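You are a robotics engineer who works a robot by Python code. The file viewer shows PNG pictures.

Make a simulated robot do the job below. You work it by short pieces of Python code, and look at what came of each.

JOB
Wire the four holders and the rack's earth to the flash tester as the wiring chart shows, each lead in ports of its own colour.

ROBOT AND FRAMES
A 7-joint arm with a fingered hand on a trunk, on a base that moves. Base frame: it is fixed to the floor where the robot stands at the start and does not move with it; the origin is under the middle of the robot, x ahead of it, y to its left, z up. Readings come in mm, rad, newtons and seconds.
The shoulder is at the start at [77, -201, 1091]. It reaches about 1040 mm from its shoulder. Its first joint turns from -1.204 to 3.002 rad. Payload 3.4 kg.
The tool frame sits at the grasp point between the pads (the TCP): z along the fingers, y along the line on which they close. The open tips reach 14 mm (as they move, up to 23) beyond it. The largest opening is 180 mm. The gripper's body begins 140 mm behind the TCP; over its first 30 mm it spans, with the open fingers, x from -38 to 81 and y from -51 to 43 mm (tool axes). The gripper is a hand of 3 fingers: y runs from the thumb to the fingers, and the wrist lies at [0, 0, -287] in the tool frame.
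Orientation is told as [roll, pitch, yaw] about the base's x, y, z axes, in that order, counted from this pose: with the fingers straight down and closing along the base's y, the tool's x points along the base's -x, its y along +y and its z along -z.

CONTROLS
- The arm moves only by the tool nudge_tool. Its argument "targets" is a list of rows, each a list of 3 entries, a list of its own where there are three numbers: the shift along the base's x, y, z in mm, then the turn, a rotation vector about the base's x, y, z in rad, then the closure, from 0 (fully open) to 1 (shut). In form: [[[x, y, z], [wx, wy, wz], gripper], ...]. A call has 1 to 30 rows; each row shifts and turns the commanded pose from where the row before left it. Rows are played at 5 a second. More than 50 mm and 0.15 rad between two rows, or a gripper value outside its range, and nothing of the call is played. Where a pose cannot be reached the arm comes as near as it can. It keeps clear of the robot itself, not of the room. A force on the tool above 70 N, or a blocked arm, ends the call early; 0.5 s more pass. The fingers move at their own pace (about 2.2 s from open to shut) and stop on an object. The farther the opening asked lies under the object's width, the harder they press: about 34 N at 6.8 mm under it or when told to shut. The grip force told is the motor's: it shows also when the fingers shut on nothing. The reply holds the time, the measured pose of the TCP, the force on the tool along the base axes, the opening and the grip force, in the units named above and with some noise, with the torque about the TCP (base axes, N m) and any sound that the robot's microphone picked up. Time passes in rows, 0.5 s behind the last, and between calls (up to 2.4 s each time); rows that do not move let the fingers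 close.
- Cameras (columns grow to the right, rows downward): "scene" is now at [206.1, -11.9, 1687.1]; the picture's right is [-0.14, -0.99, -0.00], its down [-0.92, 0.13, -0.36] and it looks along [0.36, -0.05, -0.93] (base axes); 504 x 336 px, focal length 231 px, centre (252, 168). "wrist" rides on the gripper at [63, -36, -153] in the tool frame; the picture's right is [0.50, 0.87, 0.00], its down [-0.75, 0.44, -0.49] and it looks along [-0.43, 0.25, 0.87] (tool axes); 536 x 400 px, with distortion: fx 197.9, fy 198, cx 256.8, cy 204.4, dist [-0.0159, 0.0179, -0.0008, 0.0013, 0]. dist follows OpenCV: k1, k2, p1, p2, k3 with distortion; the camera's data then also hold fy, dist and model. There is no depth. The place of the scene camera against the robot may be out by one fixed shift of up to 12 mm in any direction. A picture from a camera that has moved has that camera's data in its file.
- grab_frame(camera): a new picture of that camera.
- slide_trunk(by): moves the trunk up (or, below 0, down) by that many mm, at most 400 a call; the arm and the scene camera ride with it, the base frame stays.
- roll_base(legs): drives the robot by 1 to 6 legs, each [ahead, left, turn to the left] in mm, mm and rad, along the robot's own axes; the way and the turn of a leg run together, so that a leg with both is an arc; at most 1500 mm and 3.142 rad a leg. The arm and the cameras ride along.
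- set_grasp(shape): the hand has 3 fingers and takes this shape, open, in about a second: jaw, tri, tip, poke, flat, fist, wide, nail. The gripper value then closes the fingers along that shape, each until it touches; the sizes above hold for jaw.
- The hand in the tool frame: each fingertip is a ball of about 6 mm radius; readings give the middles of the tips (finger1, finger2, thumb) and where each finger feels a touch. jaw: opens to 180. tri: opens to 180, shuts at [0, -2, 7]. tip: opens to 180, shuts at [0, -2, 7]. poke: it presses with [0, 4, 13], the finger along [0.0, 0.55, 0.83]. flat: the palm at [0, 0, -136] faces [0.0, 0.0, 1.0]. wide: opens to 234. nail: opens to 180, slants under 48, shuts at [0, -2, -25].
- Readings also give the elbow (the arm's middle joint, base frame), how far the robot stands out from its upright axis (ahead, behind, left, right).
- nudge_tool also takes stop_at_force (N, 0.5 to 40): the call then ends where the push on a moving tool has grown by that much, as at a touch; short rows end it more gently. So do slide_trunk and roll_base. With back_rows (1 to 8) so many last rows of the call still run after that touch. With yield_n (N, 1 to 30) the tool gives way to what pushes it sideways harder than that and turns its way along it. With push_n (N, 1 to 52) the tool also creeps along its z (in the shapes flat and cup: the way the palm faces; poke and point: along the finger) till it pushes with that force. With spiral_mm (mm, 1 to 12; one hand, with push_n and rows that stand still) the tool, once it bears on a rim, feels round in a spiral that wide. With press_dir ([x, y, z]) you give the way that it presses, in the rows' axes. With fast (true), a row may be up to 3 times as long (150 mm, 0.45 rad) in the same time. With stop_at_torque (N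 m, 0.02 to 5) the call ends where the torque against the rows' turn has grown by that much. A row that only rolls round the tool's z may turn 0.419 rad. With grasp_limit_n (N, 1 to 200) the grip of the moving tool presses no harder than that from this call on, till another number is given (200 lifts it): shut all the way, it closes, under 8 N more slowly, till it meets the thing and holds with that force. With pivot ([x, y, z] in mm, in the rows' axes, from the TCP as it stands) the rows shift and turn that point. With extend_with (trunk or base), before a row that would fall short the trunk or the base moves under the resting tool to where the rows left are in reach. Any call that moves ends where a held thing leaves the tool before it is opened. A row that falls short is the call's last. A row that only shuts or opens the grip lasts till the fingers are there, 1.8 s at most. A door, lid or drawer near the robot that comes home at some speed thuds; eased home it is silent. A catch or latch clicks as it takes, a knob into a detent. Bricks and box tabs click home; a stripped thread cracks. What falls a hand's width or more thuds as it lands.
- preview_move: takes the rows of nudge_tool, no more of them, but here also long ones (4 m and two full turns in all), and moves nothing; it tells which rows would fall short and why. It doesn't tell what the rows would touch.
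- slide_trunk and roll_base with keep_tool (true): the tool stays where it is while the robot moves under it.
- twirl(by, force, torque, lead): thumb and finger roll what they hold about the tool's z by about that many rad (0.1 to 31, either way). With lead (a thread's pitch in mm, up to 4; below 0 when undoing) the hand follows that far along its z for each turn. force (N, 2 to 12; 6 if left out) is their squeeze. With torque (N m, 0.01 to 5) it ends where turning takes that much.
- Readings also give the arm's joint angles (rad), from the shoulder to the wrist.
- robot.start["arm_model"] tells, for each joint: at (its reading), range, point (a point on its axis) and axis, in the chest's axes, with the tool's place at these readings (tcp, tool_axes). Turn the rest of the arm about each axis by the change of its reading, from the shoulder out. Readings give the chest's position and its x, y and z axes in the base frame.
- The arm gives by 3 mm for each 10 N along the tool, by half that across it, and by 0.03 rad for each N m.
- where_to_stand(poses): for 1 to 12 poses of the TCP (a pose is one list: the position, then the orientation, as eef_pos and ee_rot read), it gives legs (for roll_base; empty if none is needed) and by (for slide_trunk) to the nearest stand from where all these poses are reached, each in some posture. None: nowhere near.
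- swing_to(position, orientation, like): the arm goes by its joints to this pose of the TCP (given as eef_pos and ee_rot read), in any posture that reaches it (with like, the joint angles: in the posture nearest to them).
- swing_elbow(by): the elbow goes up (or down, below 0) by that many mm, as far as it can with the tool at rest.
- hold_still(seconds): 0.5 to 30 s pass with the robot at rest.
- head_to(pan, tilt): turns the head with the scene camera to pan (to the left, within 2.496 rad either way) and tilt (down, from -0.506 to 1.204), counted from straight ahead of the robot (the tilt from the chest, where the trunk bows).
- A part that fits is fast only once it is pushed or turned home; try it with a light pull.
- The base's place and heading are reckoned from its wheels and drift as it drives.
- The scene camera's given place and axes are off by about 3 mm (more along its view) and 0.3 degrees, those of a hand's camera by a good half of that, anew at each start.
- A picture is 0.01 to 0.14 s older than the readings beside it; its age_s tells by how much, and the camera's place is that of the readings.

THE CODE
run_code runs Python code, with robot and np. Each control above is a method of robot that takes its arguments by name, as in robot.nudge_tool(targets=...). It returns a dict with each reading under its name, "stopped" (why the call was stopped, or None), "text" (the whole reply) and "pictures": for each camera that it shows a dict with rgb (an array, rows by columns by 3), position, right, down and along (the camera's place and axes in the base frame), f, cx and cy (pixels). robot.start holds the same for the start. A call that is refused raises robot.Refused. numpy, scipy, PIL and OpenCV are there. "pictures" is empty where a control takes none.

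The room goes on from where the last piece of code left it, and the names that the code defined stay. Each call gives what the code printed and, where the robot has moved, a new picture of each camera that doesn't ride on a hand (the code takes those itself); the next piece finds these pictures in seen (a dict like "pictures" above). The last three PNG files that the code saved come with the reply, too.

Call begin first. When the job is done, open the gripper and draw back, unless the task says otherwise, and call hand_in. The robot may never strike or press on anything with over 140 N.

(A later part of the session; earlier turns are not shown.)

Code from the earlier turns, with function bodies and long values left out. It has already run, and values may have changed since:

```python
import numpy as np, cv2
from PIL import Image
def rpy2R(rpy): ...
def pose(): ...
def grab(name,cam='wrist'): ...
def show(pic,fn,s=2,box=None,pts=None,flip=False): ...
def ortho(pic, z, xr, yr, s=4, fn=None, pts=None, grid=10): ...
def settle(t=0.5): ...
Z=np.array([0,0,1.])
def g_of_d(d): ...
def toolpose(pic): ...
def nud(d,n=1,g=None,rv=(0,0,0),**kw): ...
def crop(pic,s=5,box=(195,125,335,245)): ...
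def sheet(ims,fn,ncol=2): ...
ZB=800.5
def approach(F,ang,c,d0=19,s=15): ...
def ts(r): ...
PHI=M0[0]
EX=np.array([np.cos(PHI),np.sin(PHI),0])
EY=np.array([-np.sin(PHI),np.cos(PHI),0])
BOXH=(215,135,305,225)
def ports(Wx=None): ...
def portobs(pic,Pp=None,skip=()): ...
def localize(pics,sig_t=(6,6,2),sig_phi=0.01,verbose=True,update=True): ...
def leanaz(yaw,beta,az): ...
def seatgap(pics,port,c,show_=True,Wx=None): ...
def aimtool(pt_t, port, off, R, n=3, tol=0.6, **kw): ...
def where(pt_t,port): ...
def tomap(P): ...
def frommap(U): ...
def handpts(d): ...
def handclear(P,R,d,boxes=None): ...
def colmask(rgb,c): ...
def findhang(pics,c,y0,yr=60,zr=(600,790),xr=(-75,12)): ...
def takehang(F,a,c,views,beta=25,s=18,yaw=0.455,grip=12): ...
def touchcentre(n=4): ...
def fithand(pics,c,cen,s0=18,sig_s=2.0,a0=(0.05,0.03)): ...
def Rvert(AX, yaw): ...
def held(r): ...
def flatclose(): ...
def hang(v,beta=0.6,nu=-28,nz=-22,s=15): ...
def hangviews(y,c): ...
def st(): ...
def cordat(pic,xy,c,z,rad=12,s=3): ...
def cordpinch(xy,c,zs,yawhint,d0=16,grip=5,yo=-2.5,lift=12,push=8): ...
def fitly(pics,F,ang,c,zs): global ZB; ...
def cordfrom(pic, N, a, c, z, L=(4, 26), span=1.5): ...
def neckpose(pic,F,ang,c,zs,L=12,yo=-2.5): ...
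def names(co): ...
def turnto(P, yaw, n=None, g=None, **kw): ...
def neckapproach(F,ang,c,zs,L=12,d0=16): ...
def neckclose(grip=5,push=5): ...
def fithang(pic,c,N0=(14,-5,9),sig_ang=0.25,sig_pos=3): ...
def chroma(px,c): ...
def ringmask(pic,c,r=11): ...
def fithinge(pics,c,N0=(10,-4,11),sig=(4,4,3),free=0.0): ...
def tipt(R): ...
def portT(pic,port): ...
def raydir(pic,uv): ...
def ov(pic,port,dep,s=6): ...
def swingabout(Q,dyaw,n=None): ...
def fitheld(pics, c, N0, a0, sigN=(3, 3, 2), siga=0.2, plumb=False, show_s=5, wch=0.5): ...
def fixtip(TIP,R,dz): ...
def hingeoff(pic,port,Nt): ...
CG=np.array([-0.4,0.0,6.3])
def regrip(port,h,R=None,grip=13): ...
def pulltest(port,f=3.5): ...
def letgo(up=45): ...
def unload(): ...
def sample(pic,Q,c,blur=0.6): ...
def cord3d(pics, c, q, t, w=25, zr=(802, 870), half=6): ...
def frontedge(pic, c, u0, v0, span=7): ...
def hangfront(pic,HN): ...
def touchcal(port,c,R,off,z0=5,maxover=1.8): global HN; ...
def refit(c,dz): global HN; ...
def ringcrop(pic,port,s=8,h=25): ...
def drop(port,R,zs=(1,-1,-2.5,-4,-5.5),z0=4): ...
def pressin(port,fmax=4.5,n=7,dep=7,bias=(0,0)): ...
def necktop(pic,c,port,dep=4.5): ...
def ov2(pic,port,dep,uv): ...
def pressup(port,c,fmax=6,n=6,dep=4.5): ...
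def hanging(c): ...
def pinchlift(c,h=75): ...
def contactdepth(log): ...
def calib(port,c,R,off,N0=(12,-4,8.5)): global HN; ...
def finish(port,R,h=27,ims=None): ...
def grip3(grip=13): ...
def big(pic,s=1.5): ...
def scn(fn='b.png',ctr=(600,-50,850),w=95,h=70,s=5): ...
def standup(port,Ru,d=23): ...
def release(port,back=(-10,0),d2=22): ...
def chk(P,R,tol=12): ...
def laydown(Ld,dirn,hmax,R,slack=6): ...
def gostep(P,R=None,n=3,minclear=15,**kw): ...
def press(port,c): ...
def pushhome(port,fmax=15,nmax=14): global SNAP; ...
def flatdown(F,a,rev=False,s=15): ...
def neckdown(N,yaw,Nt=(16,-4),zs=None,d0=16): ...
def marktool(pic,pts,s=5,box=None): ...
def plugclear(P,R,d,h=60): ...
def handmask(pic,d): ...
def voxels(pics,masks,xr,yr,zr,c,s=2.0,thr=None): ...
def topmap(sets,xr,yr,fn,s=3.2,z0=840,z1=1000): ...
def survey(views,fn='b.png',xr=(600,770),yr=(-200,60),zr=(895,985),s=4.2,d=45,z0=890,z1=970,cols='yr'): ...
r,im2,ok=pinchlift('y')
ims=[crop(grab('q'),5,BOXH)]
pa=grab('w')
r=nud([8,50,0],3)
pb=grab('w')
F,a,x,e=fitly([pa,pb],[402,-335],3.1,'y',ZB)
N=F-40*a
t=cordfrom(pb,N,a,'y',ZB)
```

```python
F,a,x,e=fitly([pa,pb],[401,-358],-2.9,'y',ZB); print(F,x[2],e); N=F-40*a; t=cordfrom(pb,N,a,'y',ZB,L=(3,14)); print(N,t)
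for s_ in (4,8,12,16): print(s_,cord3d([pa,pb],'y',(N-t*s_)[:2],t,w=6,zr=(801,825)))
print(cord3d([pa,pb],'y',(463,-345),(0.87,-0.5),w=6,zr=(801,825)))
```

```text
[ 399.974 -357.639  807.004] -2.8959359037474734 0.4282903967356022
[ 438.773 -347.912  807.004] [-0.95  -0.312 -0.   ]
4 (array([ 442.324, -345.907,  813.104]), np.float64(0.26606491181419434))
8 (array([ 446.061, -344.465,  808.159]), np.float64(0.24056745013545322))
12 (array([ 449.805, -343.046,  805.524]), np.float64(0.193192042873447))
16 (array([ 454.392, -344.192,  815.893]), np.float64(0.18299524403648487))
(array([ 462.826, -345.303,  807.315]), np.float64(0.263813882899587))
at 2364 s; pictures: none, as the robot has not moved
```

```python
def airclose(up=1.0,grip=5):
    r=nud([0,0,up],2); r=nud([0,0,0],3,g=1.0,grasp_limit_n=grip); ts(r); ims=[marktool(grab('q'),[(13,-5,8.5),(3.5,-1,8.5)])]
    r=nud([0,0,12],6); ts(r); ims.append(crop(grab('q'),5,BOXH)); return r,ims
r,pic=neckdown(N,-0.3,(16.5,-6)); ims=[marktool(pic,[(13,-5,8.5),(3.5,-1,8.5)])]; h0=toolpose(pic)[0][2]-ZB; print('h',h0)
r,im2=airclose(up=float(np.clip(16.3-h0,0.5,2.5)))
r=nud([0,0,70],8); r=settle(0.8); pic=grab('q'); sheet([cv2.resize(i,(400,400)) for i in ims+im2+[marktool(pic,[(13,-5,8.5)])]],'a.png',4); show(pic,'b.png',2); st()
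```

```text
err [-0.349  2.614  5.049]
F [0.3, 0.6, 2.6] w 19.8 gf 0.1 tips [[14, 8, 7], [-13, 8, 7], [0, -16, 7]] touch [None, None, [-0.3, -18.8, 15.3]] stopped in row 13: the force on the tool changed by as much as was asked; the commanded pose now lies on the row's line, as far along as the tool got
err [-1.437  1.392 -0.916]
h 14.383766781070563
F [-0.5, 0.6, 0.7] w 0.0 gf 4.9 tips [[8, 6, 9], [-8, 4, 8], [0, -4, 9]] touch None 
F [-0.3, -0.5, 0.1] w 0.0 gf 4.9 tips [[8, 6, 9], [-7, 5, 8], [0, -4, 9]] touch None 
tcp [456.1, -346.5, 898.4] [0.002, -0.001, -0.298] elbow [86.6, -380.9, 1212.9] q [1.126, 1.466, -1.157, 1.861, 1.497, -1.515, -0.89] chest [2.3, 192.2, 1234.0] base [-13.5, 198.6, -0.002] out [531.0, 280.0, 270.0, 657.0] clr (158, 'sidewall', 0) F [-0.3, -0.5, 0.1]
at 2378 s; pictures: scene, a.png, b.png
```

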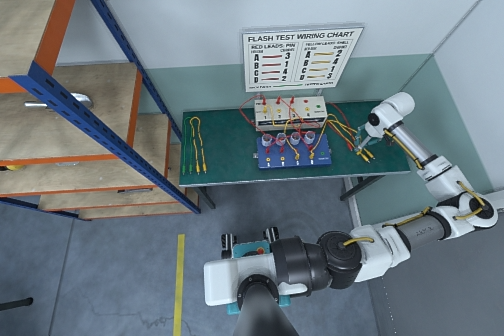

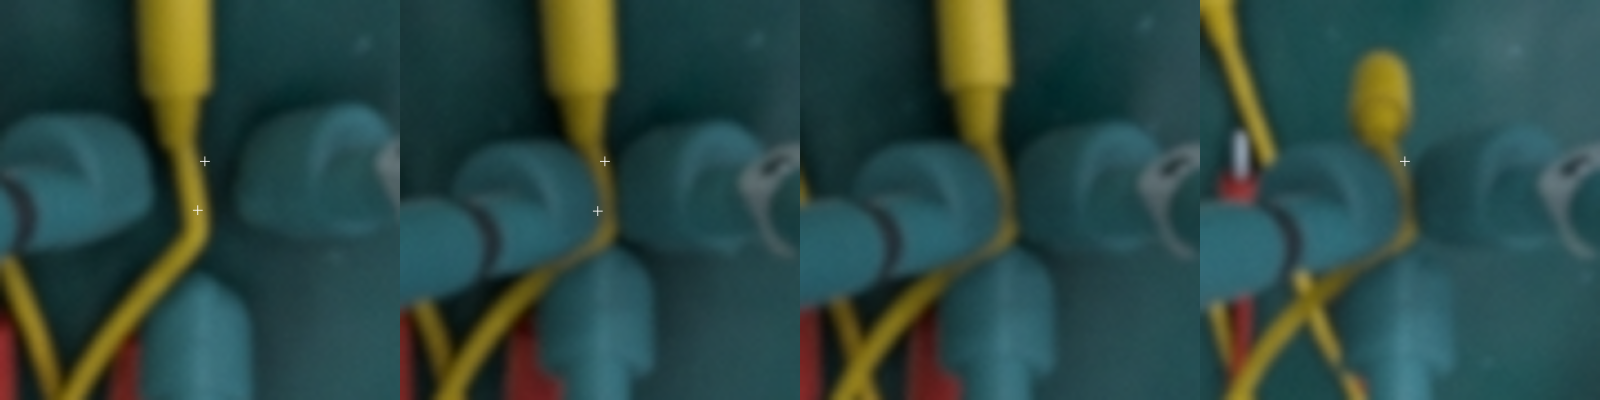

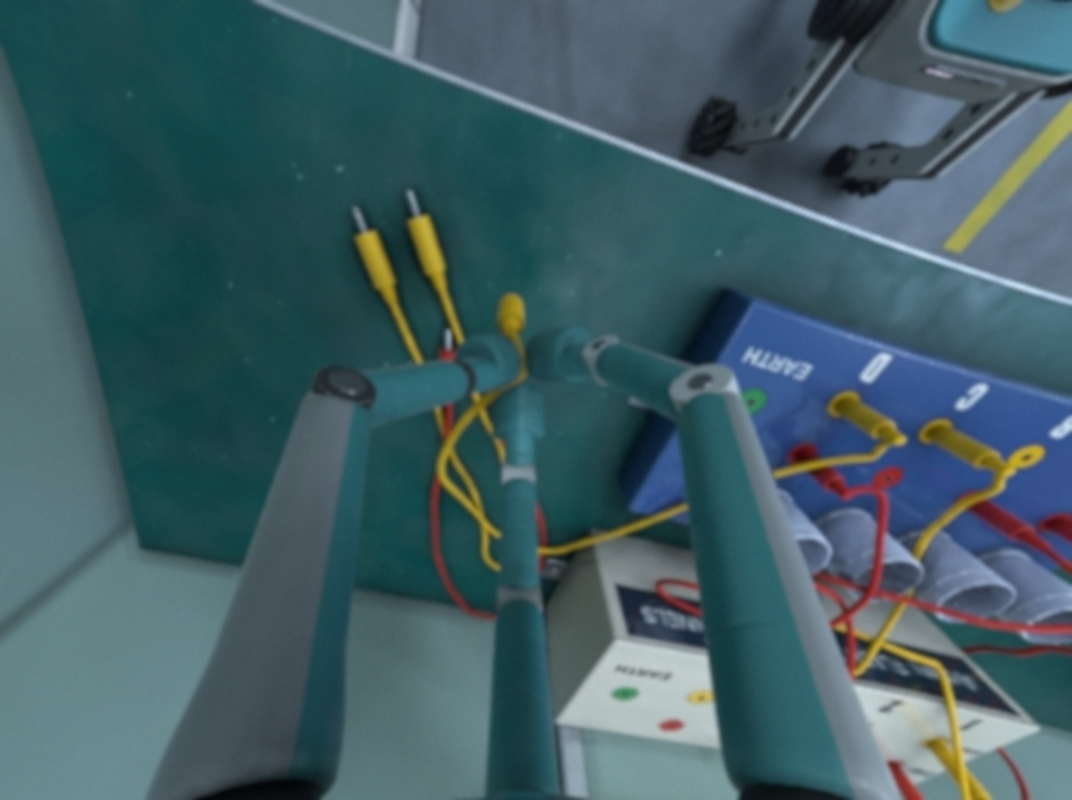

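```python
r=gostep([490,-300,1010],rpy2R([0,0,-0.7]),n=2,step=13,astep=0.07,stop_at_force=2.5); scn('a.png',(580,-220,880),85,65,6)
r=gostep([570,-220,1040],leanaz(-1.4,0.15,2.25),n=2,step=13,astep=0.07,stop_at_force=2.5); scn('b.png',(580,-220,880),85,65,6); show(grab('w'),'c.png',2); st()
```

```text
tcp [569.8, -220.5, 1041.2] [0.068, -0.133, -1.397] elbow [224.6, -326.8, 1204.6] q [1.395, 1.073, -1.072, 1.829, 1.384, -1.902, 0.492] chest [4.8, 193.5, 1235.0] base [-13.5, 198.6, -0.002] out [623.0, 280.0, 270.0, 614.0] clr (149, 'chart', 3) F [-0.3, 0.9, 0.5]
at 2391 s; pictures: scene, a.png, b.png, c.png
```

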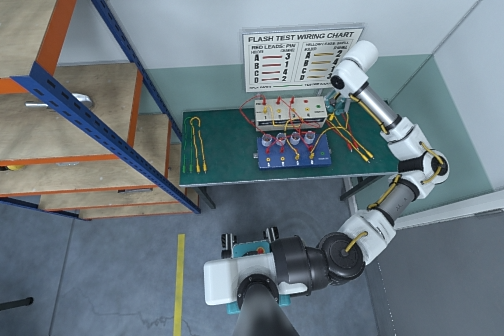

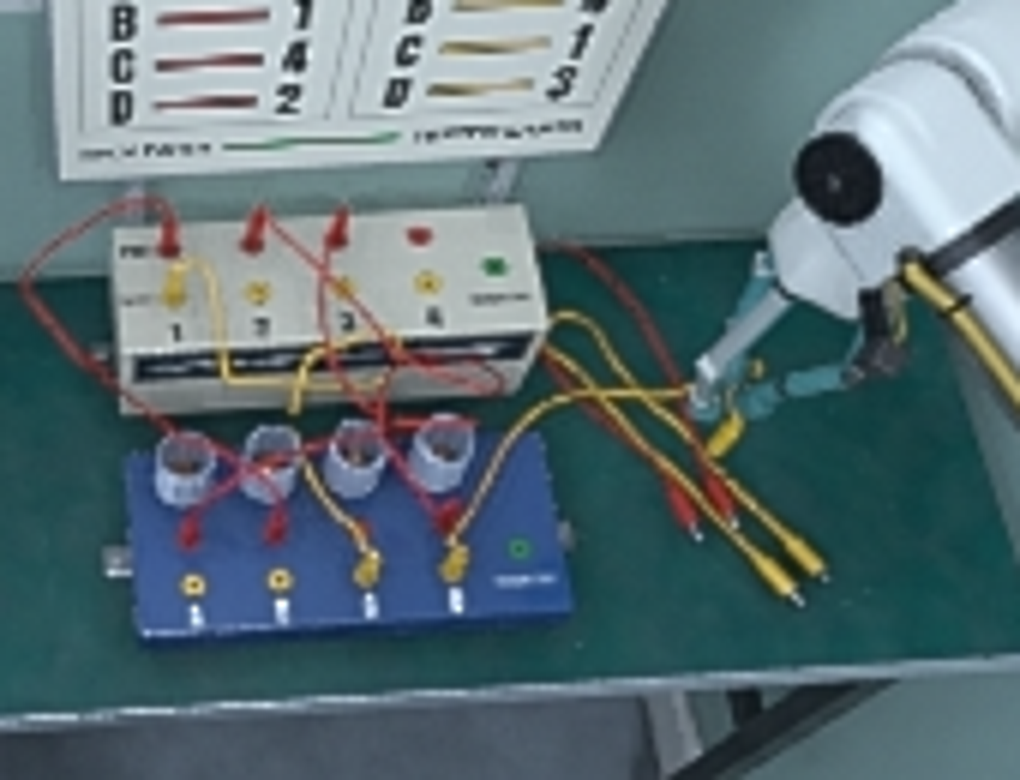

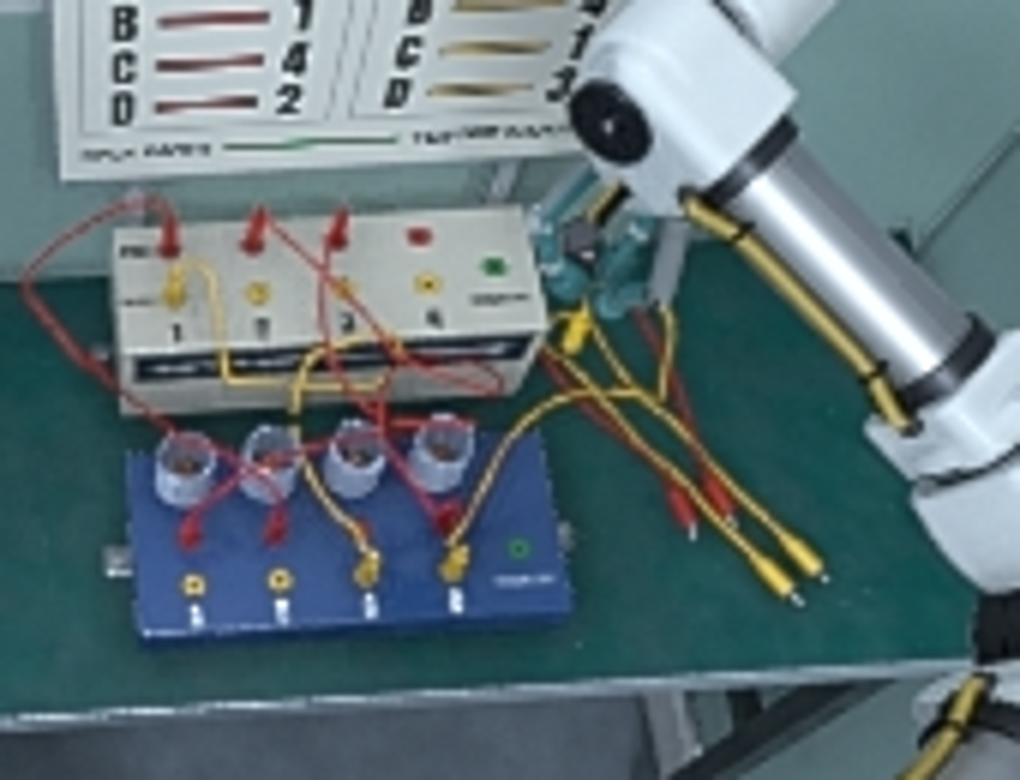

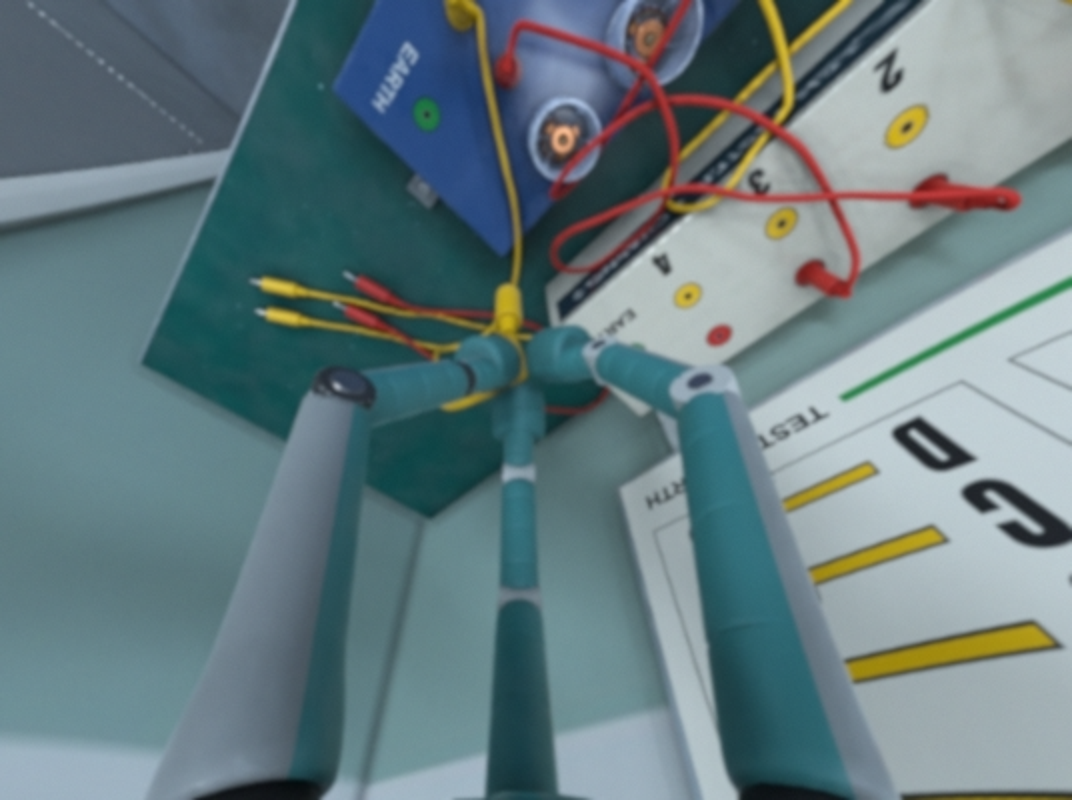

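```python
port='3y'; c='y'; T=ports()[port]; Rl=leanaz(-1.75,0.35,2.2); HN=np.array([15,-11,8.5]); off=-EY*30+EX*3
for P_ in (T+Z*36-Rl@HN,T+Z*54+off-Rl@HN): print(handclear(P_,Rl,7),plugclear(P_,Rl,7,h=50))
r=gostep(T+off+Z*115-Rl@HN,Rl,n=2,step=12,astep=0.05,stop_at_force=2.5); localize([grab('q')]); T=ports()[port]
r=gostep(T+off+Z*76-Rl@HN,Rl,n=1,step=8,stop_at_force=2.5); st(); show(grab('w'),'c.png',2); scn('b.png',(580,-200,880),85,65,6)
```

```text
(33.6, 'tester') (15.6, '3r')
(38.9, 'chart') (32.2, '3r')
ports [['4y', '4r', 'Rg', 'Tg']] shift [ 0.403  2.103  0.964 -0.001] rms px 0.05
tcp [691.5, -129.9, 991.8] [0.257, -0.241, -1.781] elbow [327.1, -234.5, 1188.1] q [1.428, 0.723, -1.274, 1.581, 1.073, -1.805, 0.93] chest [4.9, 193.6, 1233.7] base [-13.5, 198.6, -0.002] out [738.0, 280.0, 270.0, 519.0] clr (54, 'chart', 4) F [0.8, 0.1, -0.5]
at 2400 s; pictures: scene, c.png, b.png
```

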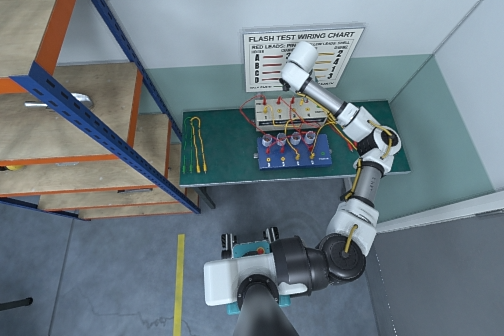

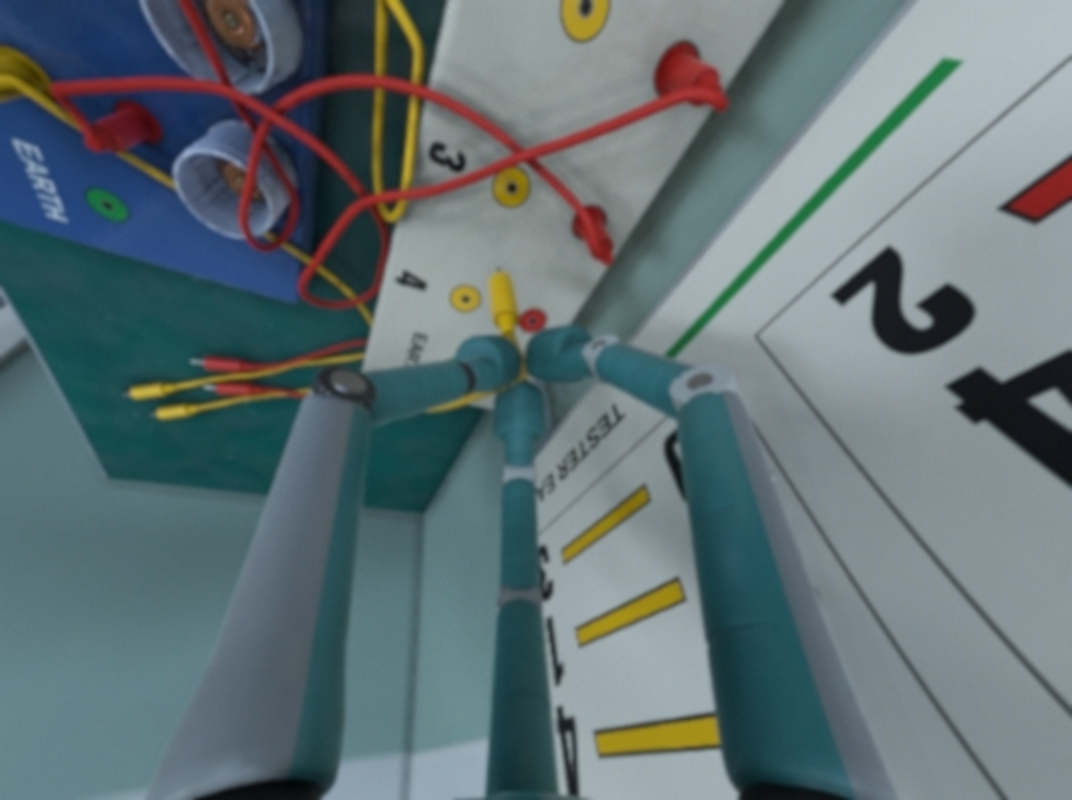

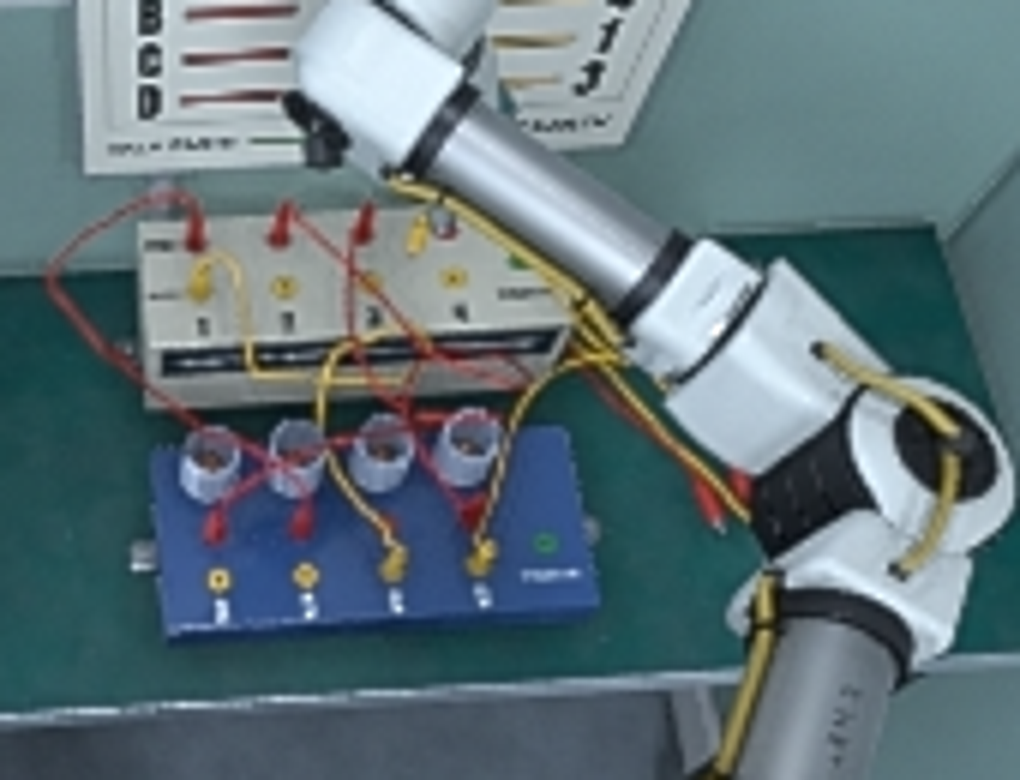

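```python
ims=calib(port,c,Rl,off,N0=tuple(HN)); sheet([cv2.resize(i,(400,400)) for i in ims],'a.png',3)
tip=lambda: HN+pose()[1].T@(-Z*54)
d,pic=aimtool(tip(),port,Z*7,Rl,n=1,tol=1); d,pic=aimtool(tip(),port,Z*4,Rl,n=3,tol=0.5); settle(1.0); d,pic=where(tip(),port); print(d,[o[0] for o in portobs(pic)]); show(pic,'c.png',2); Image.fromarray(ov(pic,port,-4)).save('b.png')
```

```text
hinge [ 13.  -12.2   8.5] 0.63
model 249.9 135.6 seen [249.8 136.1]
[1.67 0.07 0.1  0.  ]
[-0.02  0.05  0.1  -0.2 ]
[-1.35  0.09 -0.1   0.5 ]
[-2.28 -0.1   0.1   0.2 ]
[-2.9  -0.13  0.8   0.3 ]
[-3.96 -0.45  2.1   0.2 ]
contact at -1.18
hinge [ 13.1 -12.2   7.5] -> [ 12.9 -12.6   7.5] 0.64
[ 0.344 -0.419  4.209] ['2y', 'Rg']
at 2417 s; pictures: scene, a.png, c.png, b.png
```

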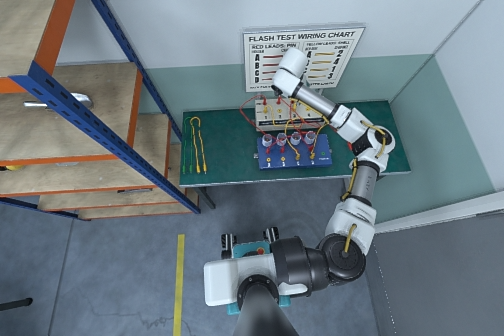

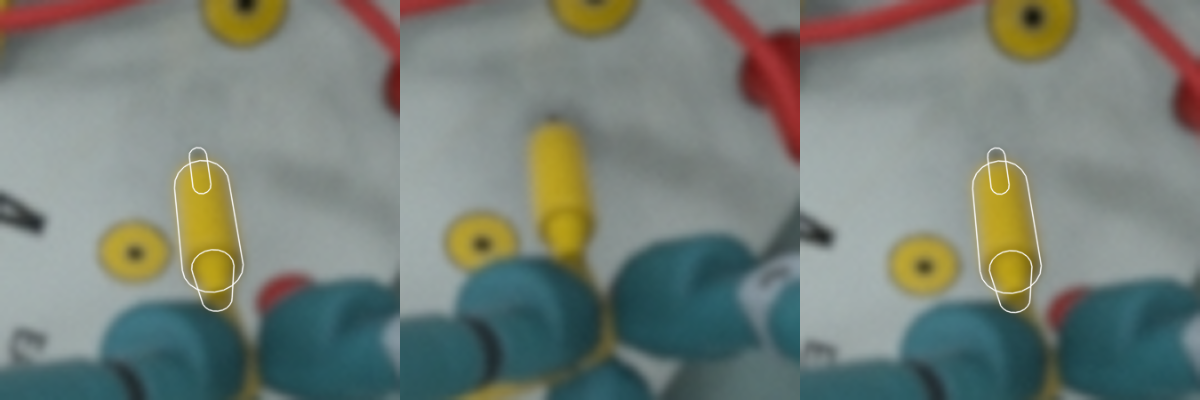

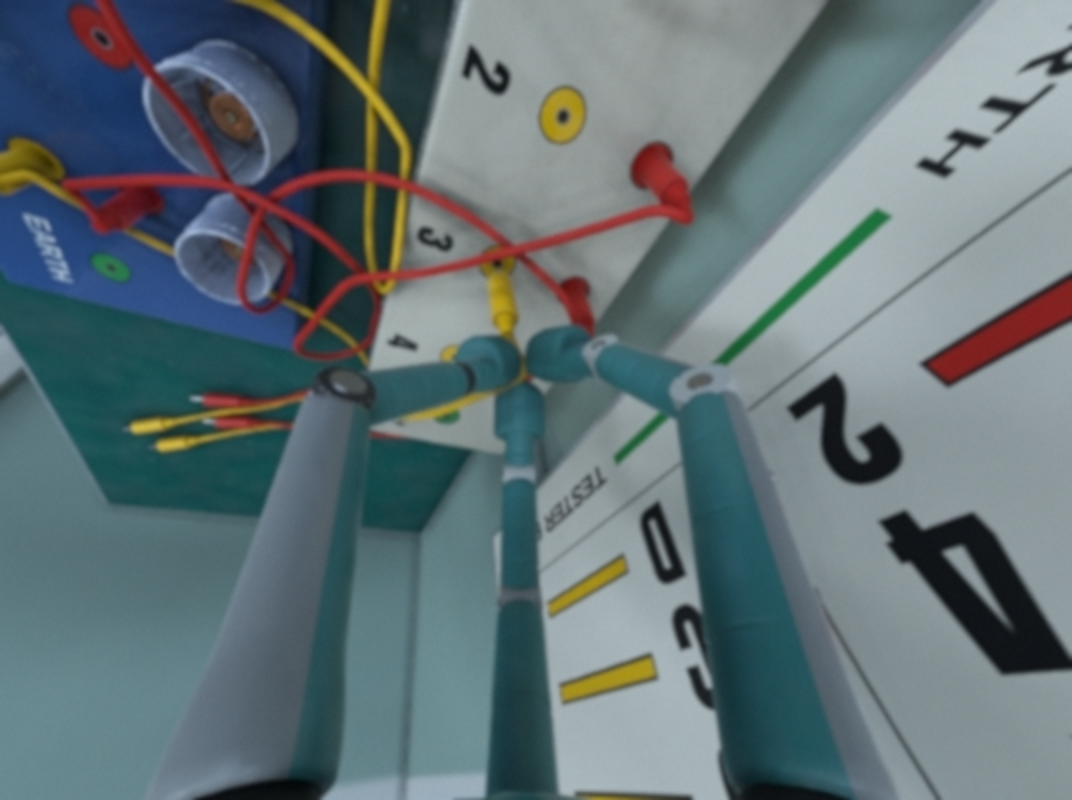

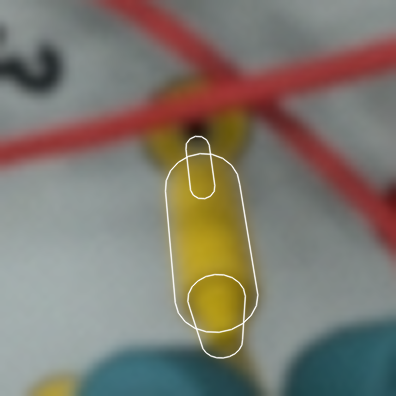

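```python
r,d,pic,im2=drop(port,Rl); sheet([cv2.resize(i,(300,300)) for i in im2],'b.png',3); Image.fromarray(cv2.resize(ov(pic,port,3.5),(600,600))).save('a.png'); st()
```

```text
[-0.02 -0.22  4.21]
[-0.23  0.03  1.18] [0.6, -0.5, 0.5]
[-0.7   0.28 -0.38] [0.0, -0.9, 0.3]
[ 0.79  0.47 -2.69] [-0.3, 0.7, 0.3]
[ 0.39  0.64 -5.1 ] [1.1, -0.3, 0.4]
[ 0.53 -0.05 -5.36] [-0.3, -0.7, 1.3]
tcp [691.2, -98.6, 963.0] [0.257, -0.243, -1.783] elbow [331.3, -222.5, 1170.8] q [1.398, 0.684, -1.304, 1.595, 1.054, -1.782, 0.995] chest [6.0, 195.8, 1232.2] base [-13.5, 198.6, -0.002] out [737.0, 280.0, 270.0, 506.0] clr (57, 'chart', 4) F [-0.3, -0.7, 1.3]
at 2426 s; pictures: scene, b.png, a.png
```

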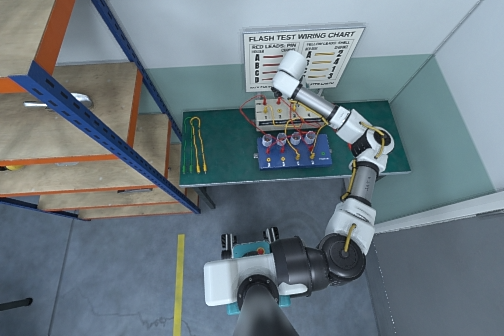

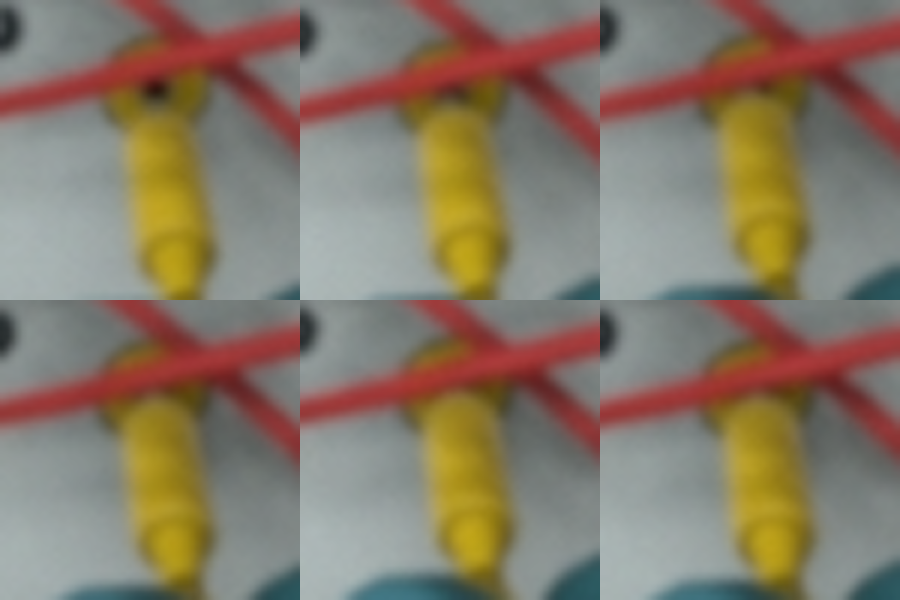

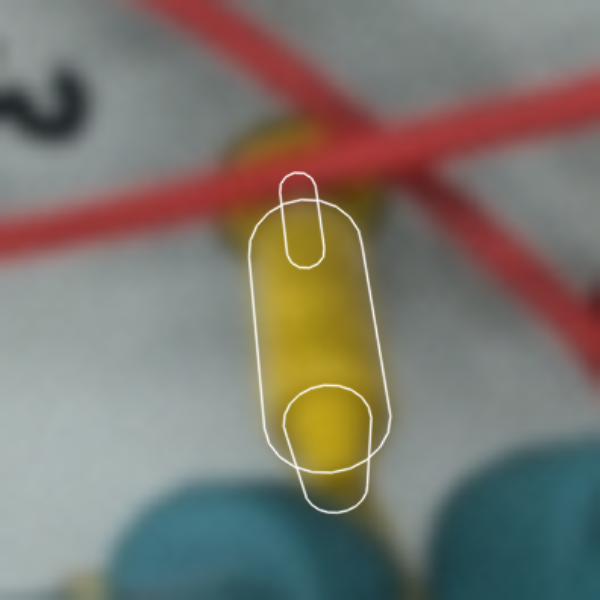

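```python
r,ims,ok=press(port,c); print(ok); sheet([cv2.resize(i,(450,450)) for i in ims],'a.png',3); st()
```

```text
[-0.3 -0.9 -8.1] [-0.1, -0.4, -0.1] None
[  0.5   0.6 -10.9] [-0.1, 0.7, 0.2] None
[ -0.3  -1.3 -13.5] [0.5, -0.1, 1.7] None
0 off [-0.8  0.2] h 53.7 [0.5, -0.1, 1.7] None
1 off [0.2 0. ] h 52.3 [0.2, -0.5, 1.0] None
2 off [ 1.2 -0.3] h 50.8 [-0.4, -0.8, 1.2] None
3 off [1.1 1. ] h 47.7 [-0.7, 0.9, 0.9] None
4 off [ 0.9 -1.3] h 46.5 [0.7, 0.0, 1.1] None
5 off [ 2.2 -1.6] h 43.5 [0.4, -0.1, 1.4] None
6 off [1.1 0.3] h 43.1 [-0.4, -0.1, 0.2] None
0 off [ 1.6 -0.7] h 43.1 [-0.4, -0.1, 0.2] None
1 off [ 1.4 -1.2] h 41.5 [0.5, -0.2, 0.9] None
2 off [-0.3 -0.1] h 40.0 [1.2, -0.3, 1.9] [[9.3, 0.6, 6.2], None, None]
3 off [ 2.  -0.1] h 38.0 [-1.0, -0.7, 2.6] [[9.1, 0.9, 6.2], None, [1.8, -2.7, 5.2]]
4 off [-0.7 -0.6] h 36.8 [0.1, -0.3, 4.2] [[8.7, 1.6, 5.9], None, [2.4, -3.0, 5.1]]
True
tcp [683.9, -97.2, 938.0] [0.261, -0.24, -1.785] elbow [328.9, -223.7, 1160.9] q [1.367, 0.7, -1.328, 1.625, 1.035, -1.747, 1.025] chest [5.0, 195.2, 1231.4] base [-13.5, 198.6, -0.002] out [730.0, 280.0, 270.0, 509.0] clr (65, 'chart', 4) F [0.1, -0.3, 4.2]
at 2446 s; pictures: scene, a.png
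```

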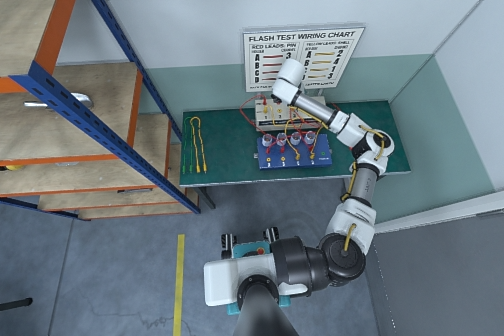

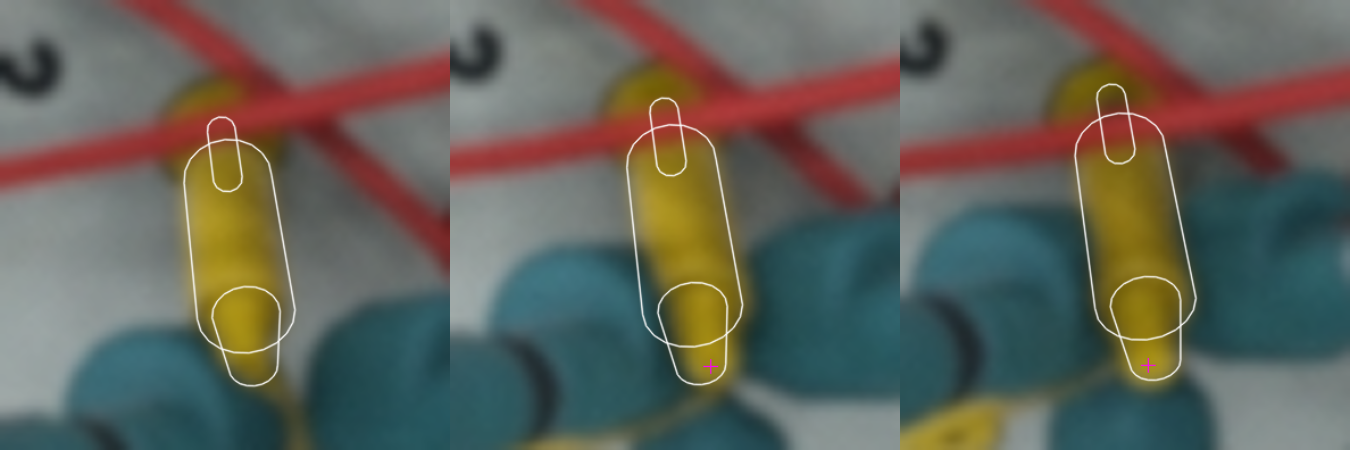

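```python
r,pic,im3=pressup(port,c,n=2,dep=6,fmax=5.5)
Ru=leanaz(-1.64,0.08,np.pi+PHI); print(plugclear(T+Z*27-Ru@CG,Ru,17,h=48))
pic,im2=standup(port,Ru,d=17); sheet([cv2.resize(i,(450,450)) for i in [im3[-1]]+im2],'a.png',3); st(); show(pic,'b.png',2); print([o[0] for o in portobs(pic)])
```

```text
0 off [-0.7 -0.6] h 36.8 [0.1, -0.3, 4.2] [[8.7, 1.6, 5.9], None, [2.4, -3.0, 5.1]]
1 off [-1.7  3.2] h 34.0 [0.1, -0.7, 4.5] [[8.2, 1.0, 6.4], None, [2.9, -3.0, 5.3]]
2 off [ 0.5 -0.1] h 32.8 [0.7, -0.5, 3.5] [[8.7, 1.2, 5.4], None, [2.1, -2.1, 5.1]]
(22.9, '3r')
[-0.5, -0.4, 0.0] None
tcp [685.5, -85.4, 952.3] [0.085, 0.004, -1.642] elbow [327.6, -230.2, 1173.8] q [1.386, 0.705, -1.19, 1.464, 1.306, -1.714, 0.761] chest [5.9, 193.1, 1232.3] base [-13.5, 198.6, -0.002] out [736.0, 280.0, 270.0, 516.0] clr (41, 'chart', 3) F [-0.5, -0.4, 0.0]
['2y', 'Cr', '4y', 'Rg', 'Tg']
at 2454 s; pictures: scene, a.png, b.png
```

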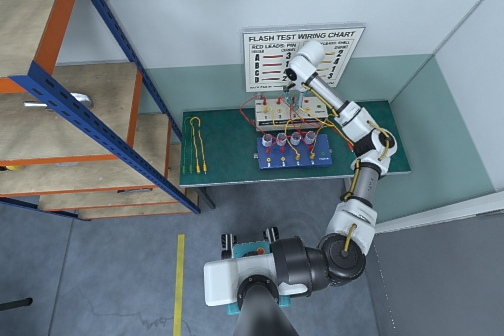

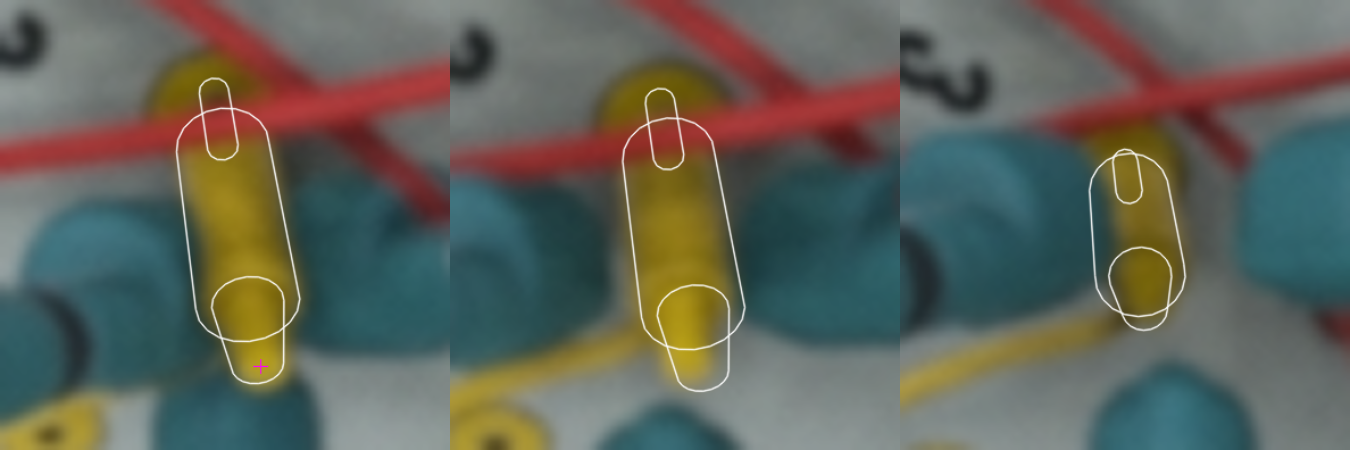

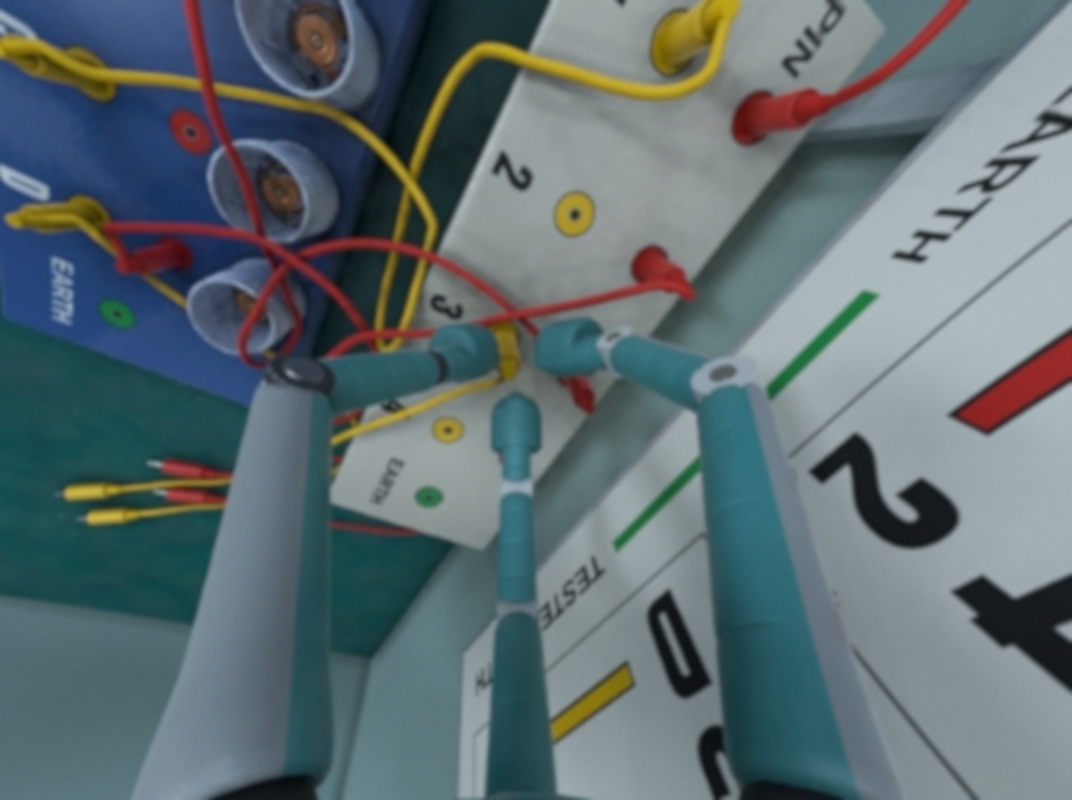

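```python
SNAP=False; ok,ims=finish(port,Ru,h=27); print(ok,SNAP); sheet([cv2.resize(i,(400,400)) for i in ims],'a.png',3)
if ok and SNAP:
    r=release(port,back=(-8,0),d2=18); pic=grab('w'); show(pic,'b.png',2); sheet(seatgap([pic],port,c),'c.png',2)
st()
```

```text
[-0.3  0.4  1.1] [0.5, -0.1, 2.8]
F [1.1, -0.3, 2.4] w 6.9 gf 13.2 tips [[9, 4, 7], [-7, 8, 7], [0, -8, 6]] touch [[5.1, 3.6, 6.8], [-4.1, 4.9, 6.9], [0.6, -4.3, 7.1]] 
start [-0.3  0.2 26.9] [0.5, -0.8, 1.2]
26.7/3.3 26.2/6.4 25.5/7.2 24.7/10.1 21.2/9.6* 20.1/11.6 19.8/16.4 snap True side [0.4, 0.4] [-0.1 -0. ]
True True
[0.4, -0.6, -0.5] 
[0.5, -0.4, -0.3] 
[-1.3, 0.7, 1.0] 
tcp [668.8, -86.9, 1009.9] [0.087, 0.003, -1.641] elbow [322.5, -238.3, 1196.6] q [1.445, 0.728, -1.145, 1.52, 1.356, -1.812, 0.791] chest [5.3, 194.9, 1232.8] base [-13.5, 198.6, -0.002] out [722.0, 280.0, 270.0, 524.0] clr (56, 'chart', 3) F [-1.3, 0.7, 1.0]
at 2480 s; pictures: scene, a.png, b.png, c.png
```

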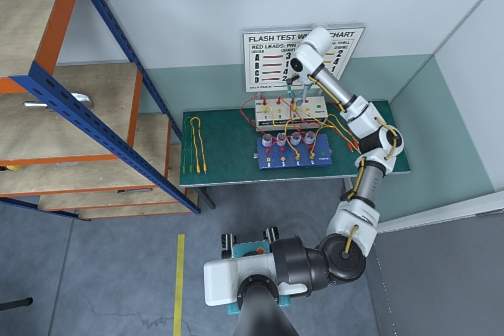

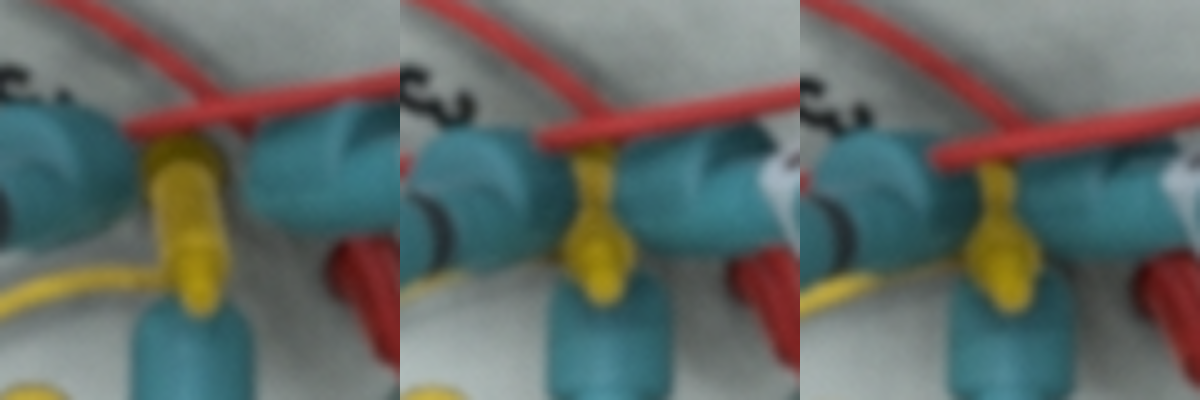

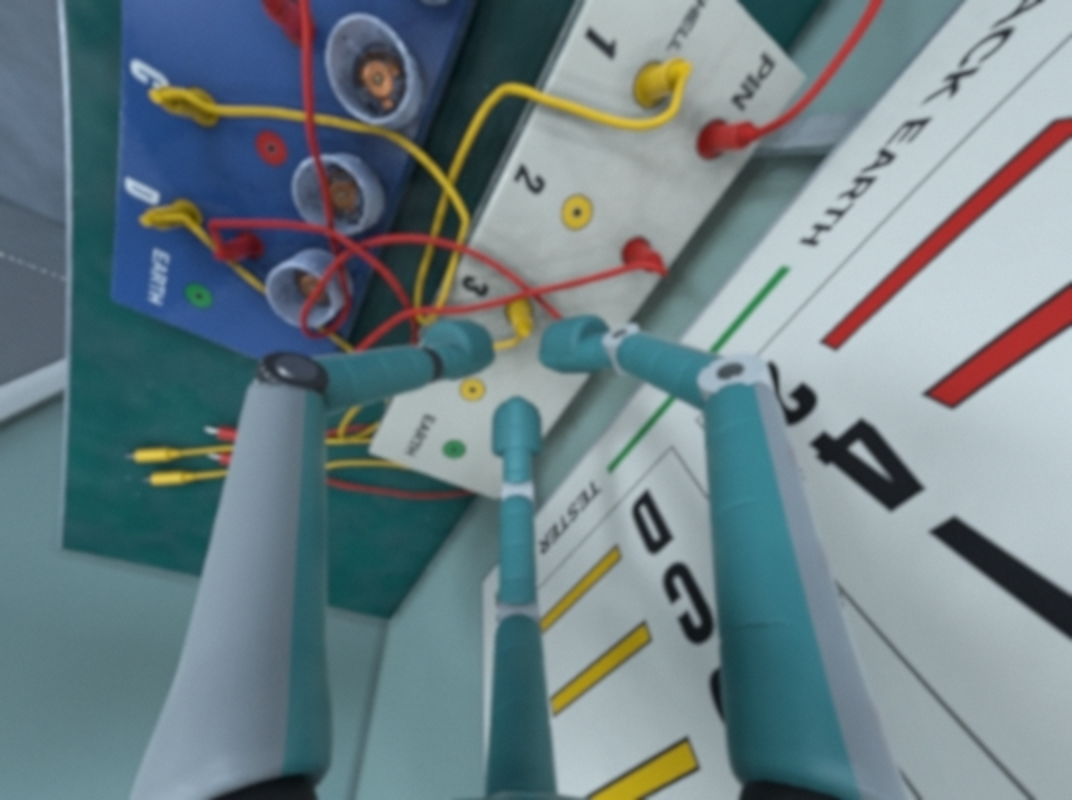

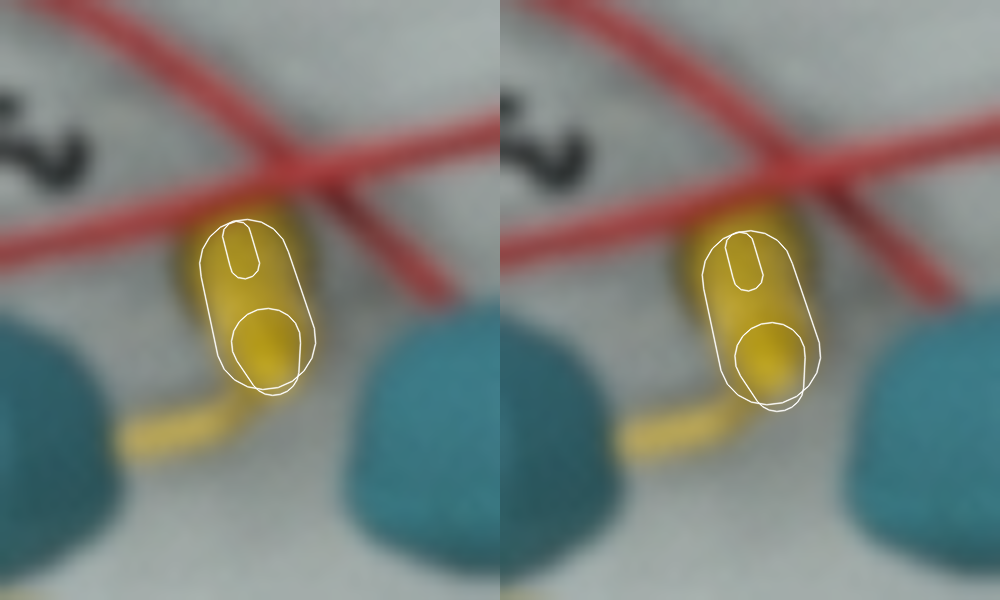

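```python
r=gostep([610,-250,1030],rpy2R([0,0,-1.64]),n=2,step=25,g=g_of_d(50)); settle(0.5); pa=grab('v'); show(pa,'a.png',2)
r=gostep([640,-400,980],rpy2R([0,0,-0.9]),n=2,step=25); settle(0.5); pb=grab('v'); ortho(pb,ZB+3,(370,790),(-520,-170),s=2.4,fn='b.png',grid=20); scn('c.png',(580,-200,880),85,65,6); st()
```

```text
tcp [639.7, -401.8, 979.0] [0.001, 0.006, -0.895] elbow [288.8, -274.2, 1218.1] q [1.511, 0.862, -1.194, 0.838, 1.316, -1.745, -0.738] chest [5.8, 191.5, 1233.8] base [-13.5, 198.6, -0.002] out [735.0, 280.0, 270.0, 659.0] clr (67, 'wall', 3) F [-0.3, -0.3, 0.6]
at 2487 s; pictures: scene, a.png, b.png, c.png
```

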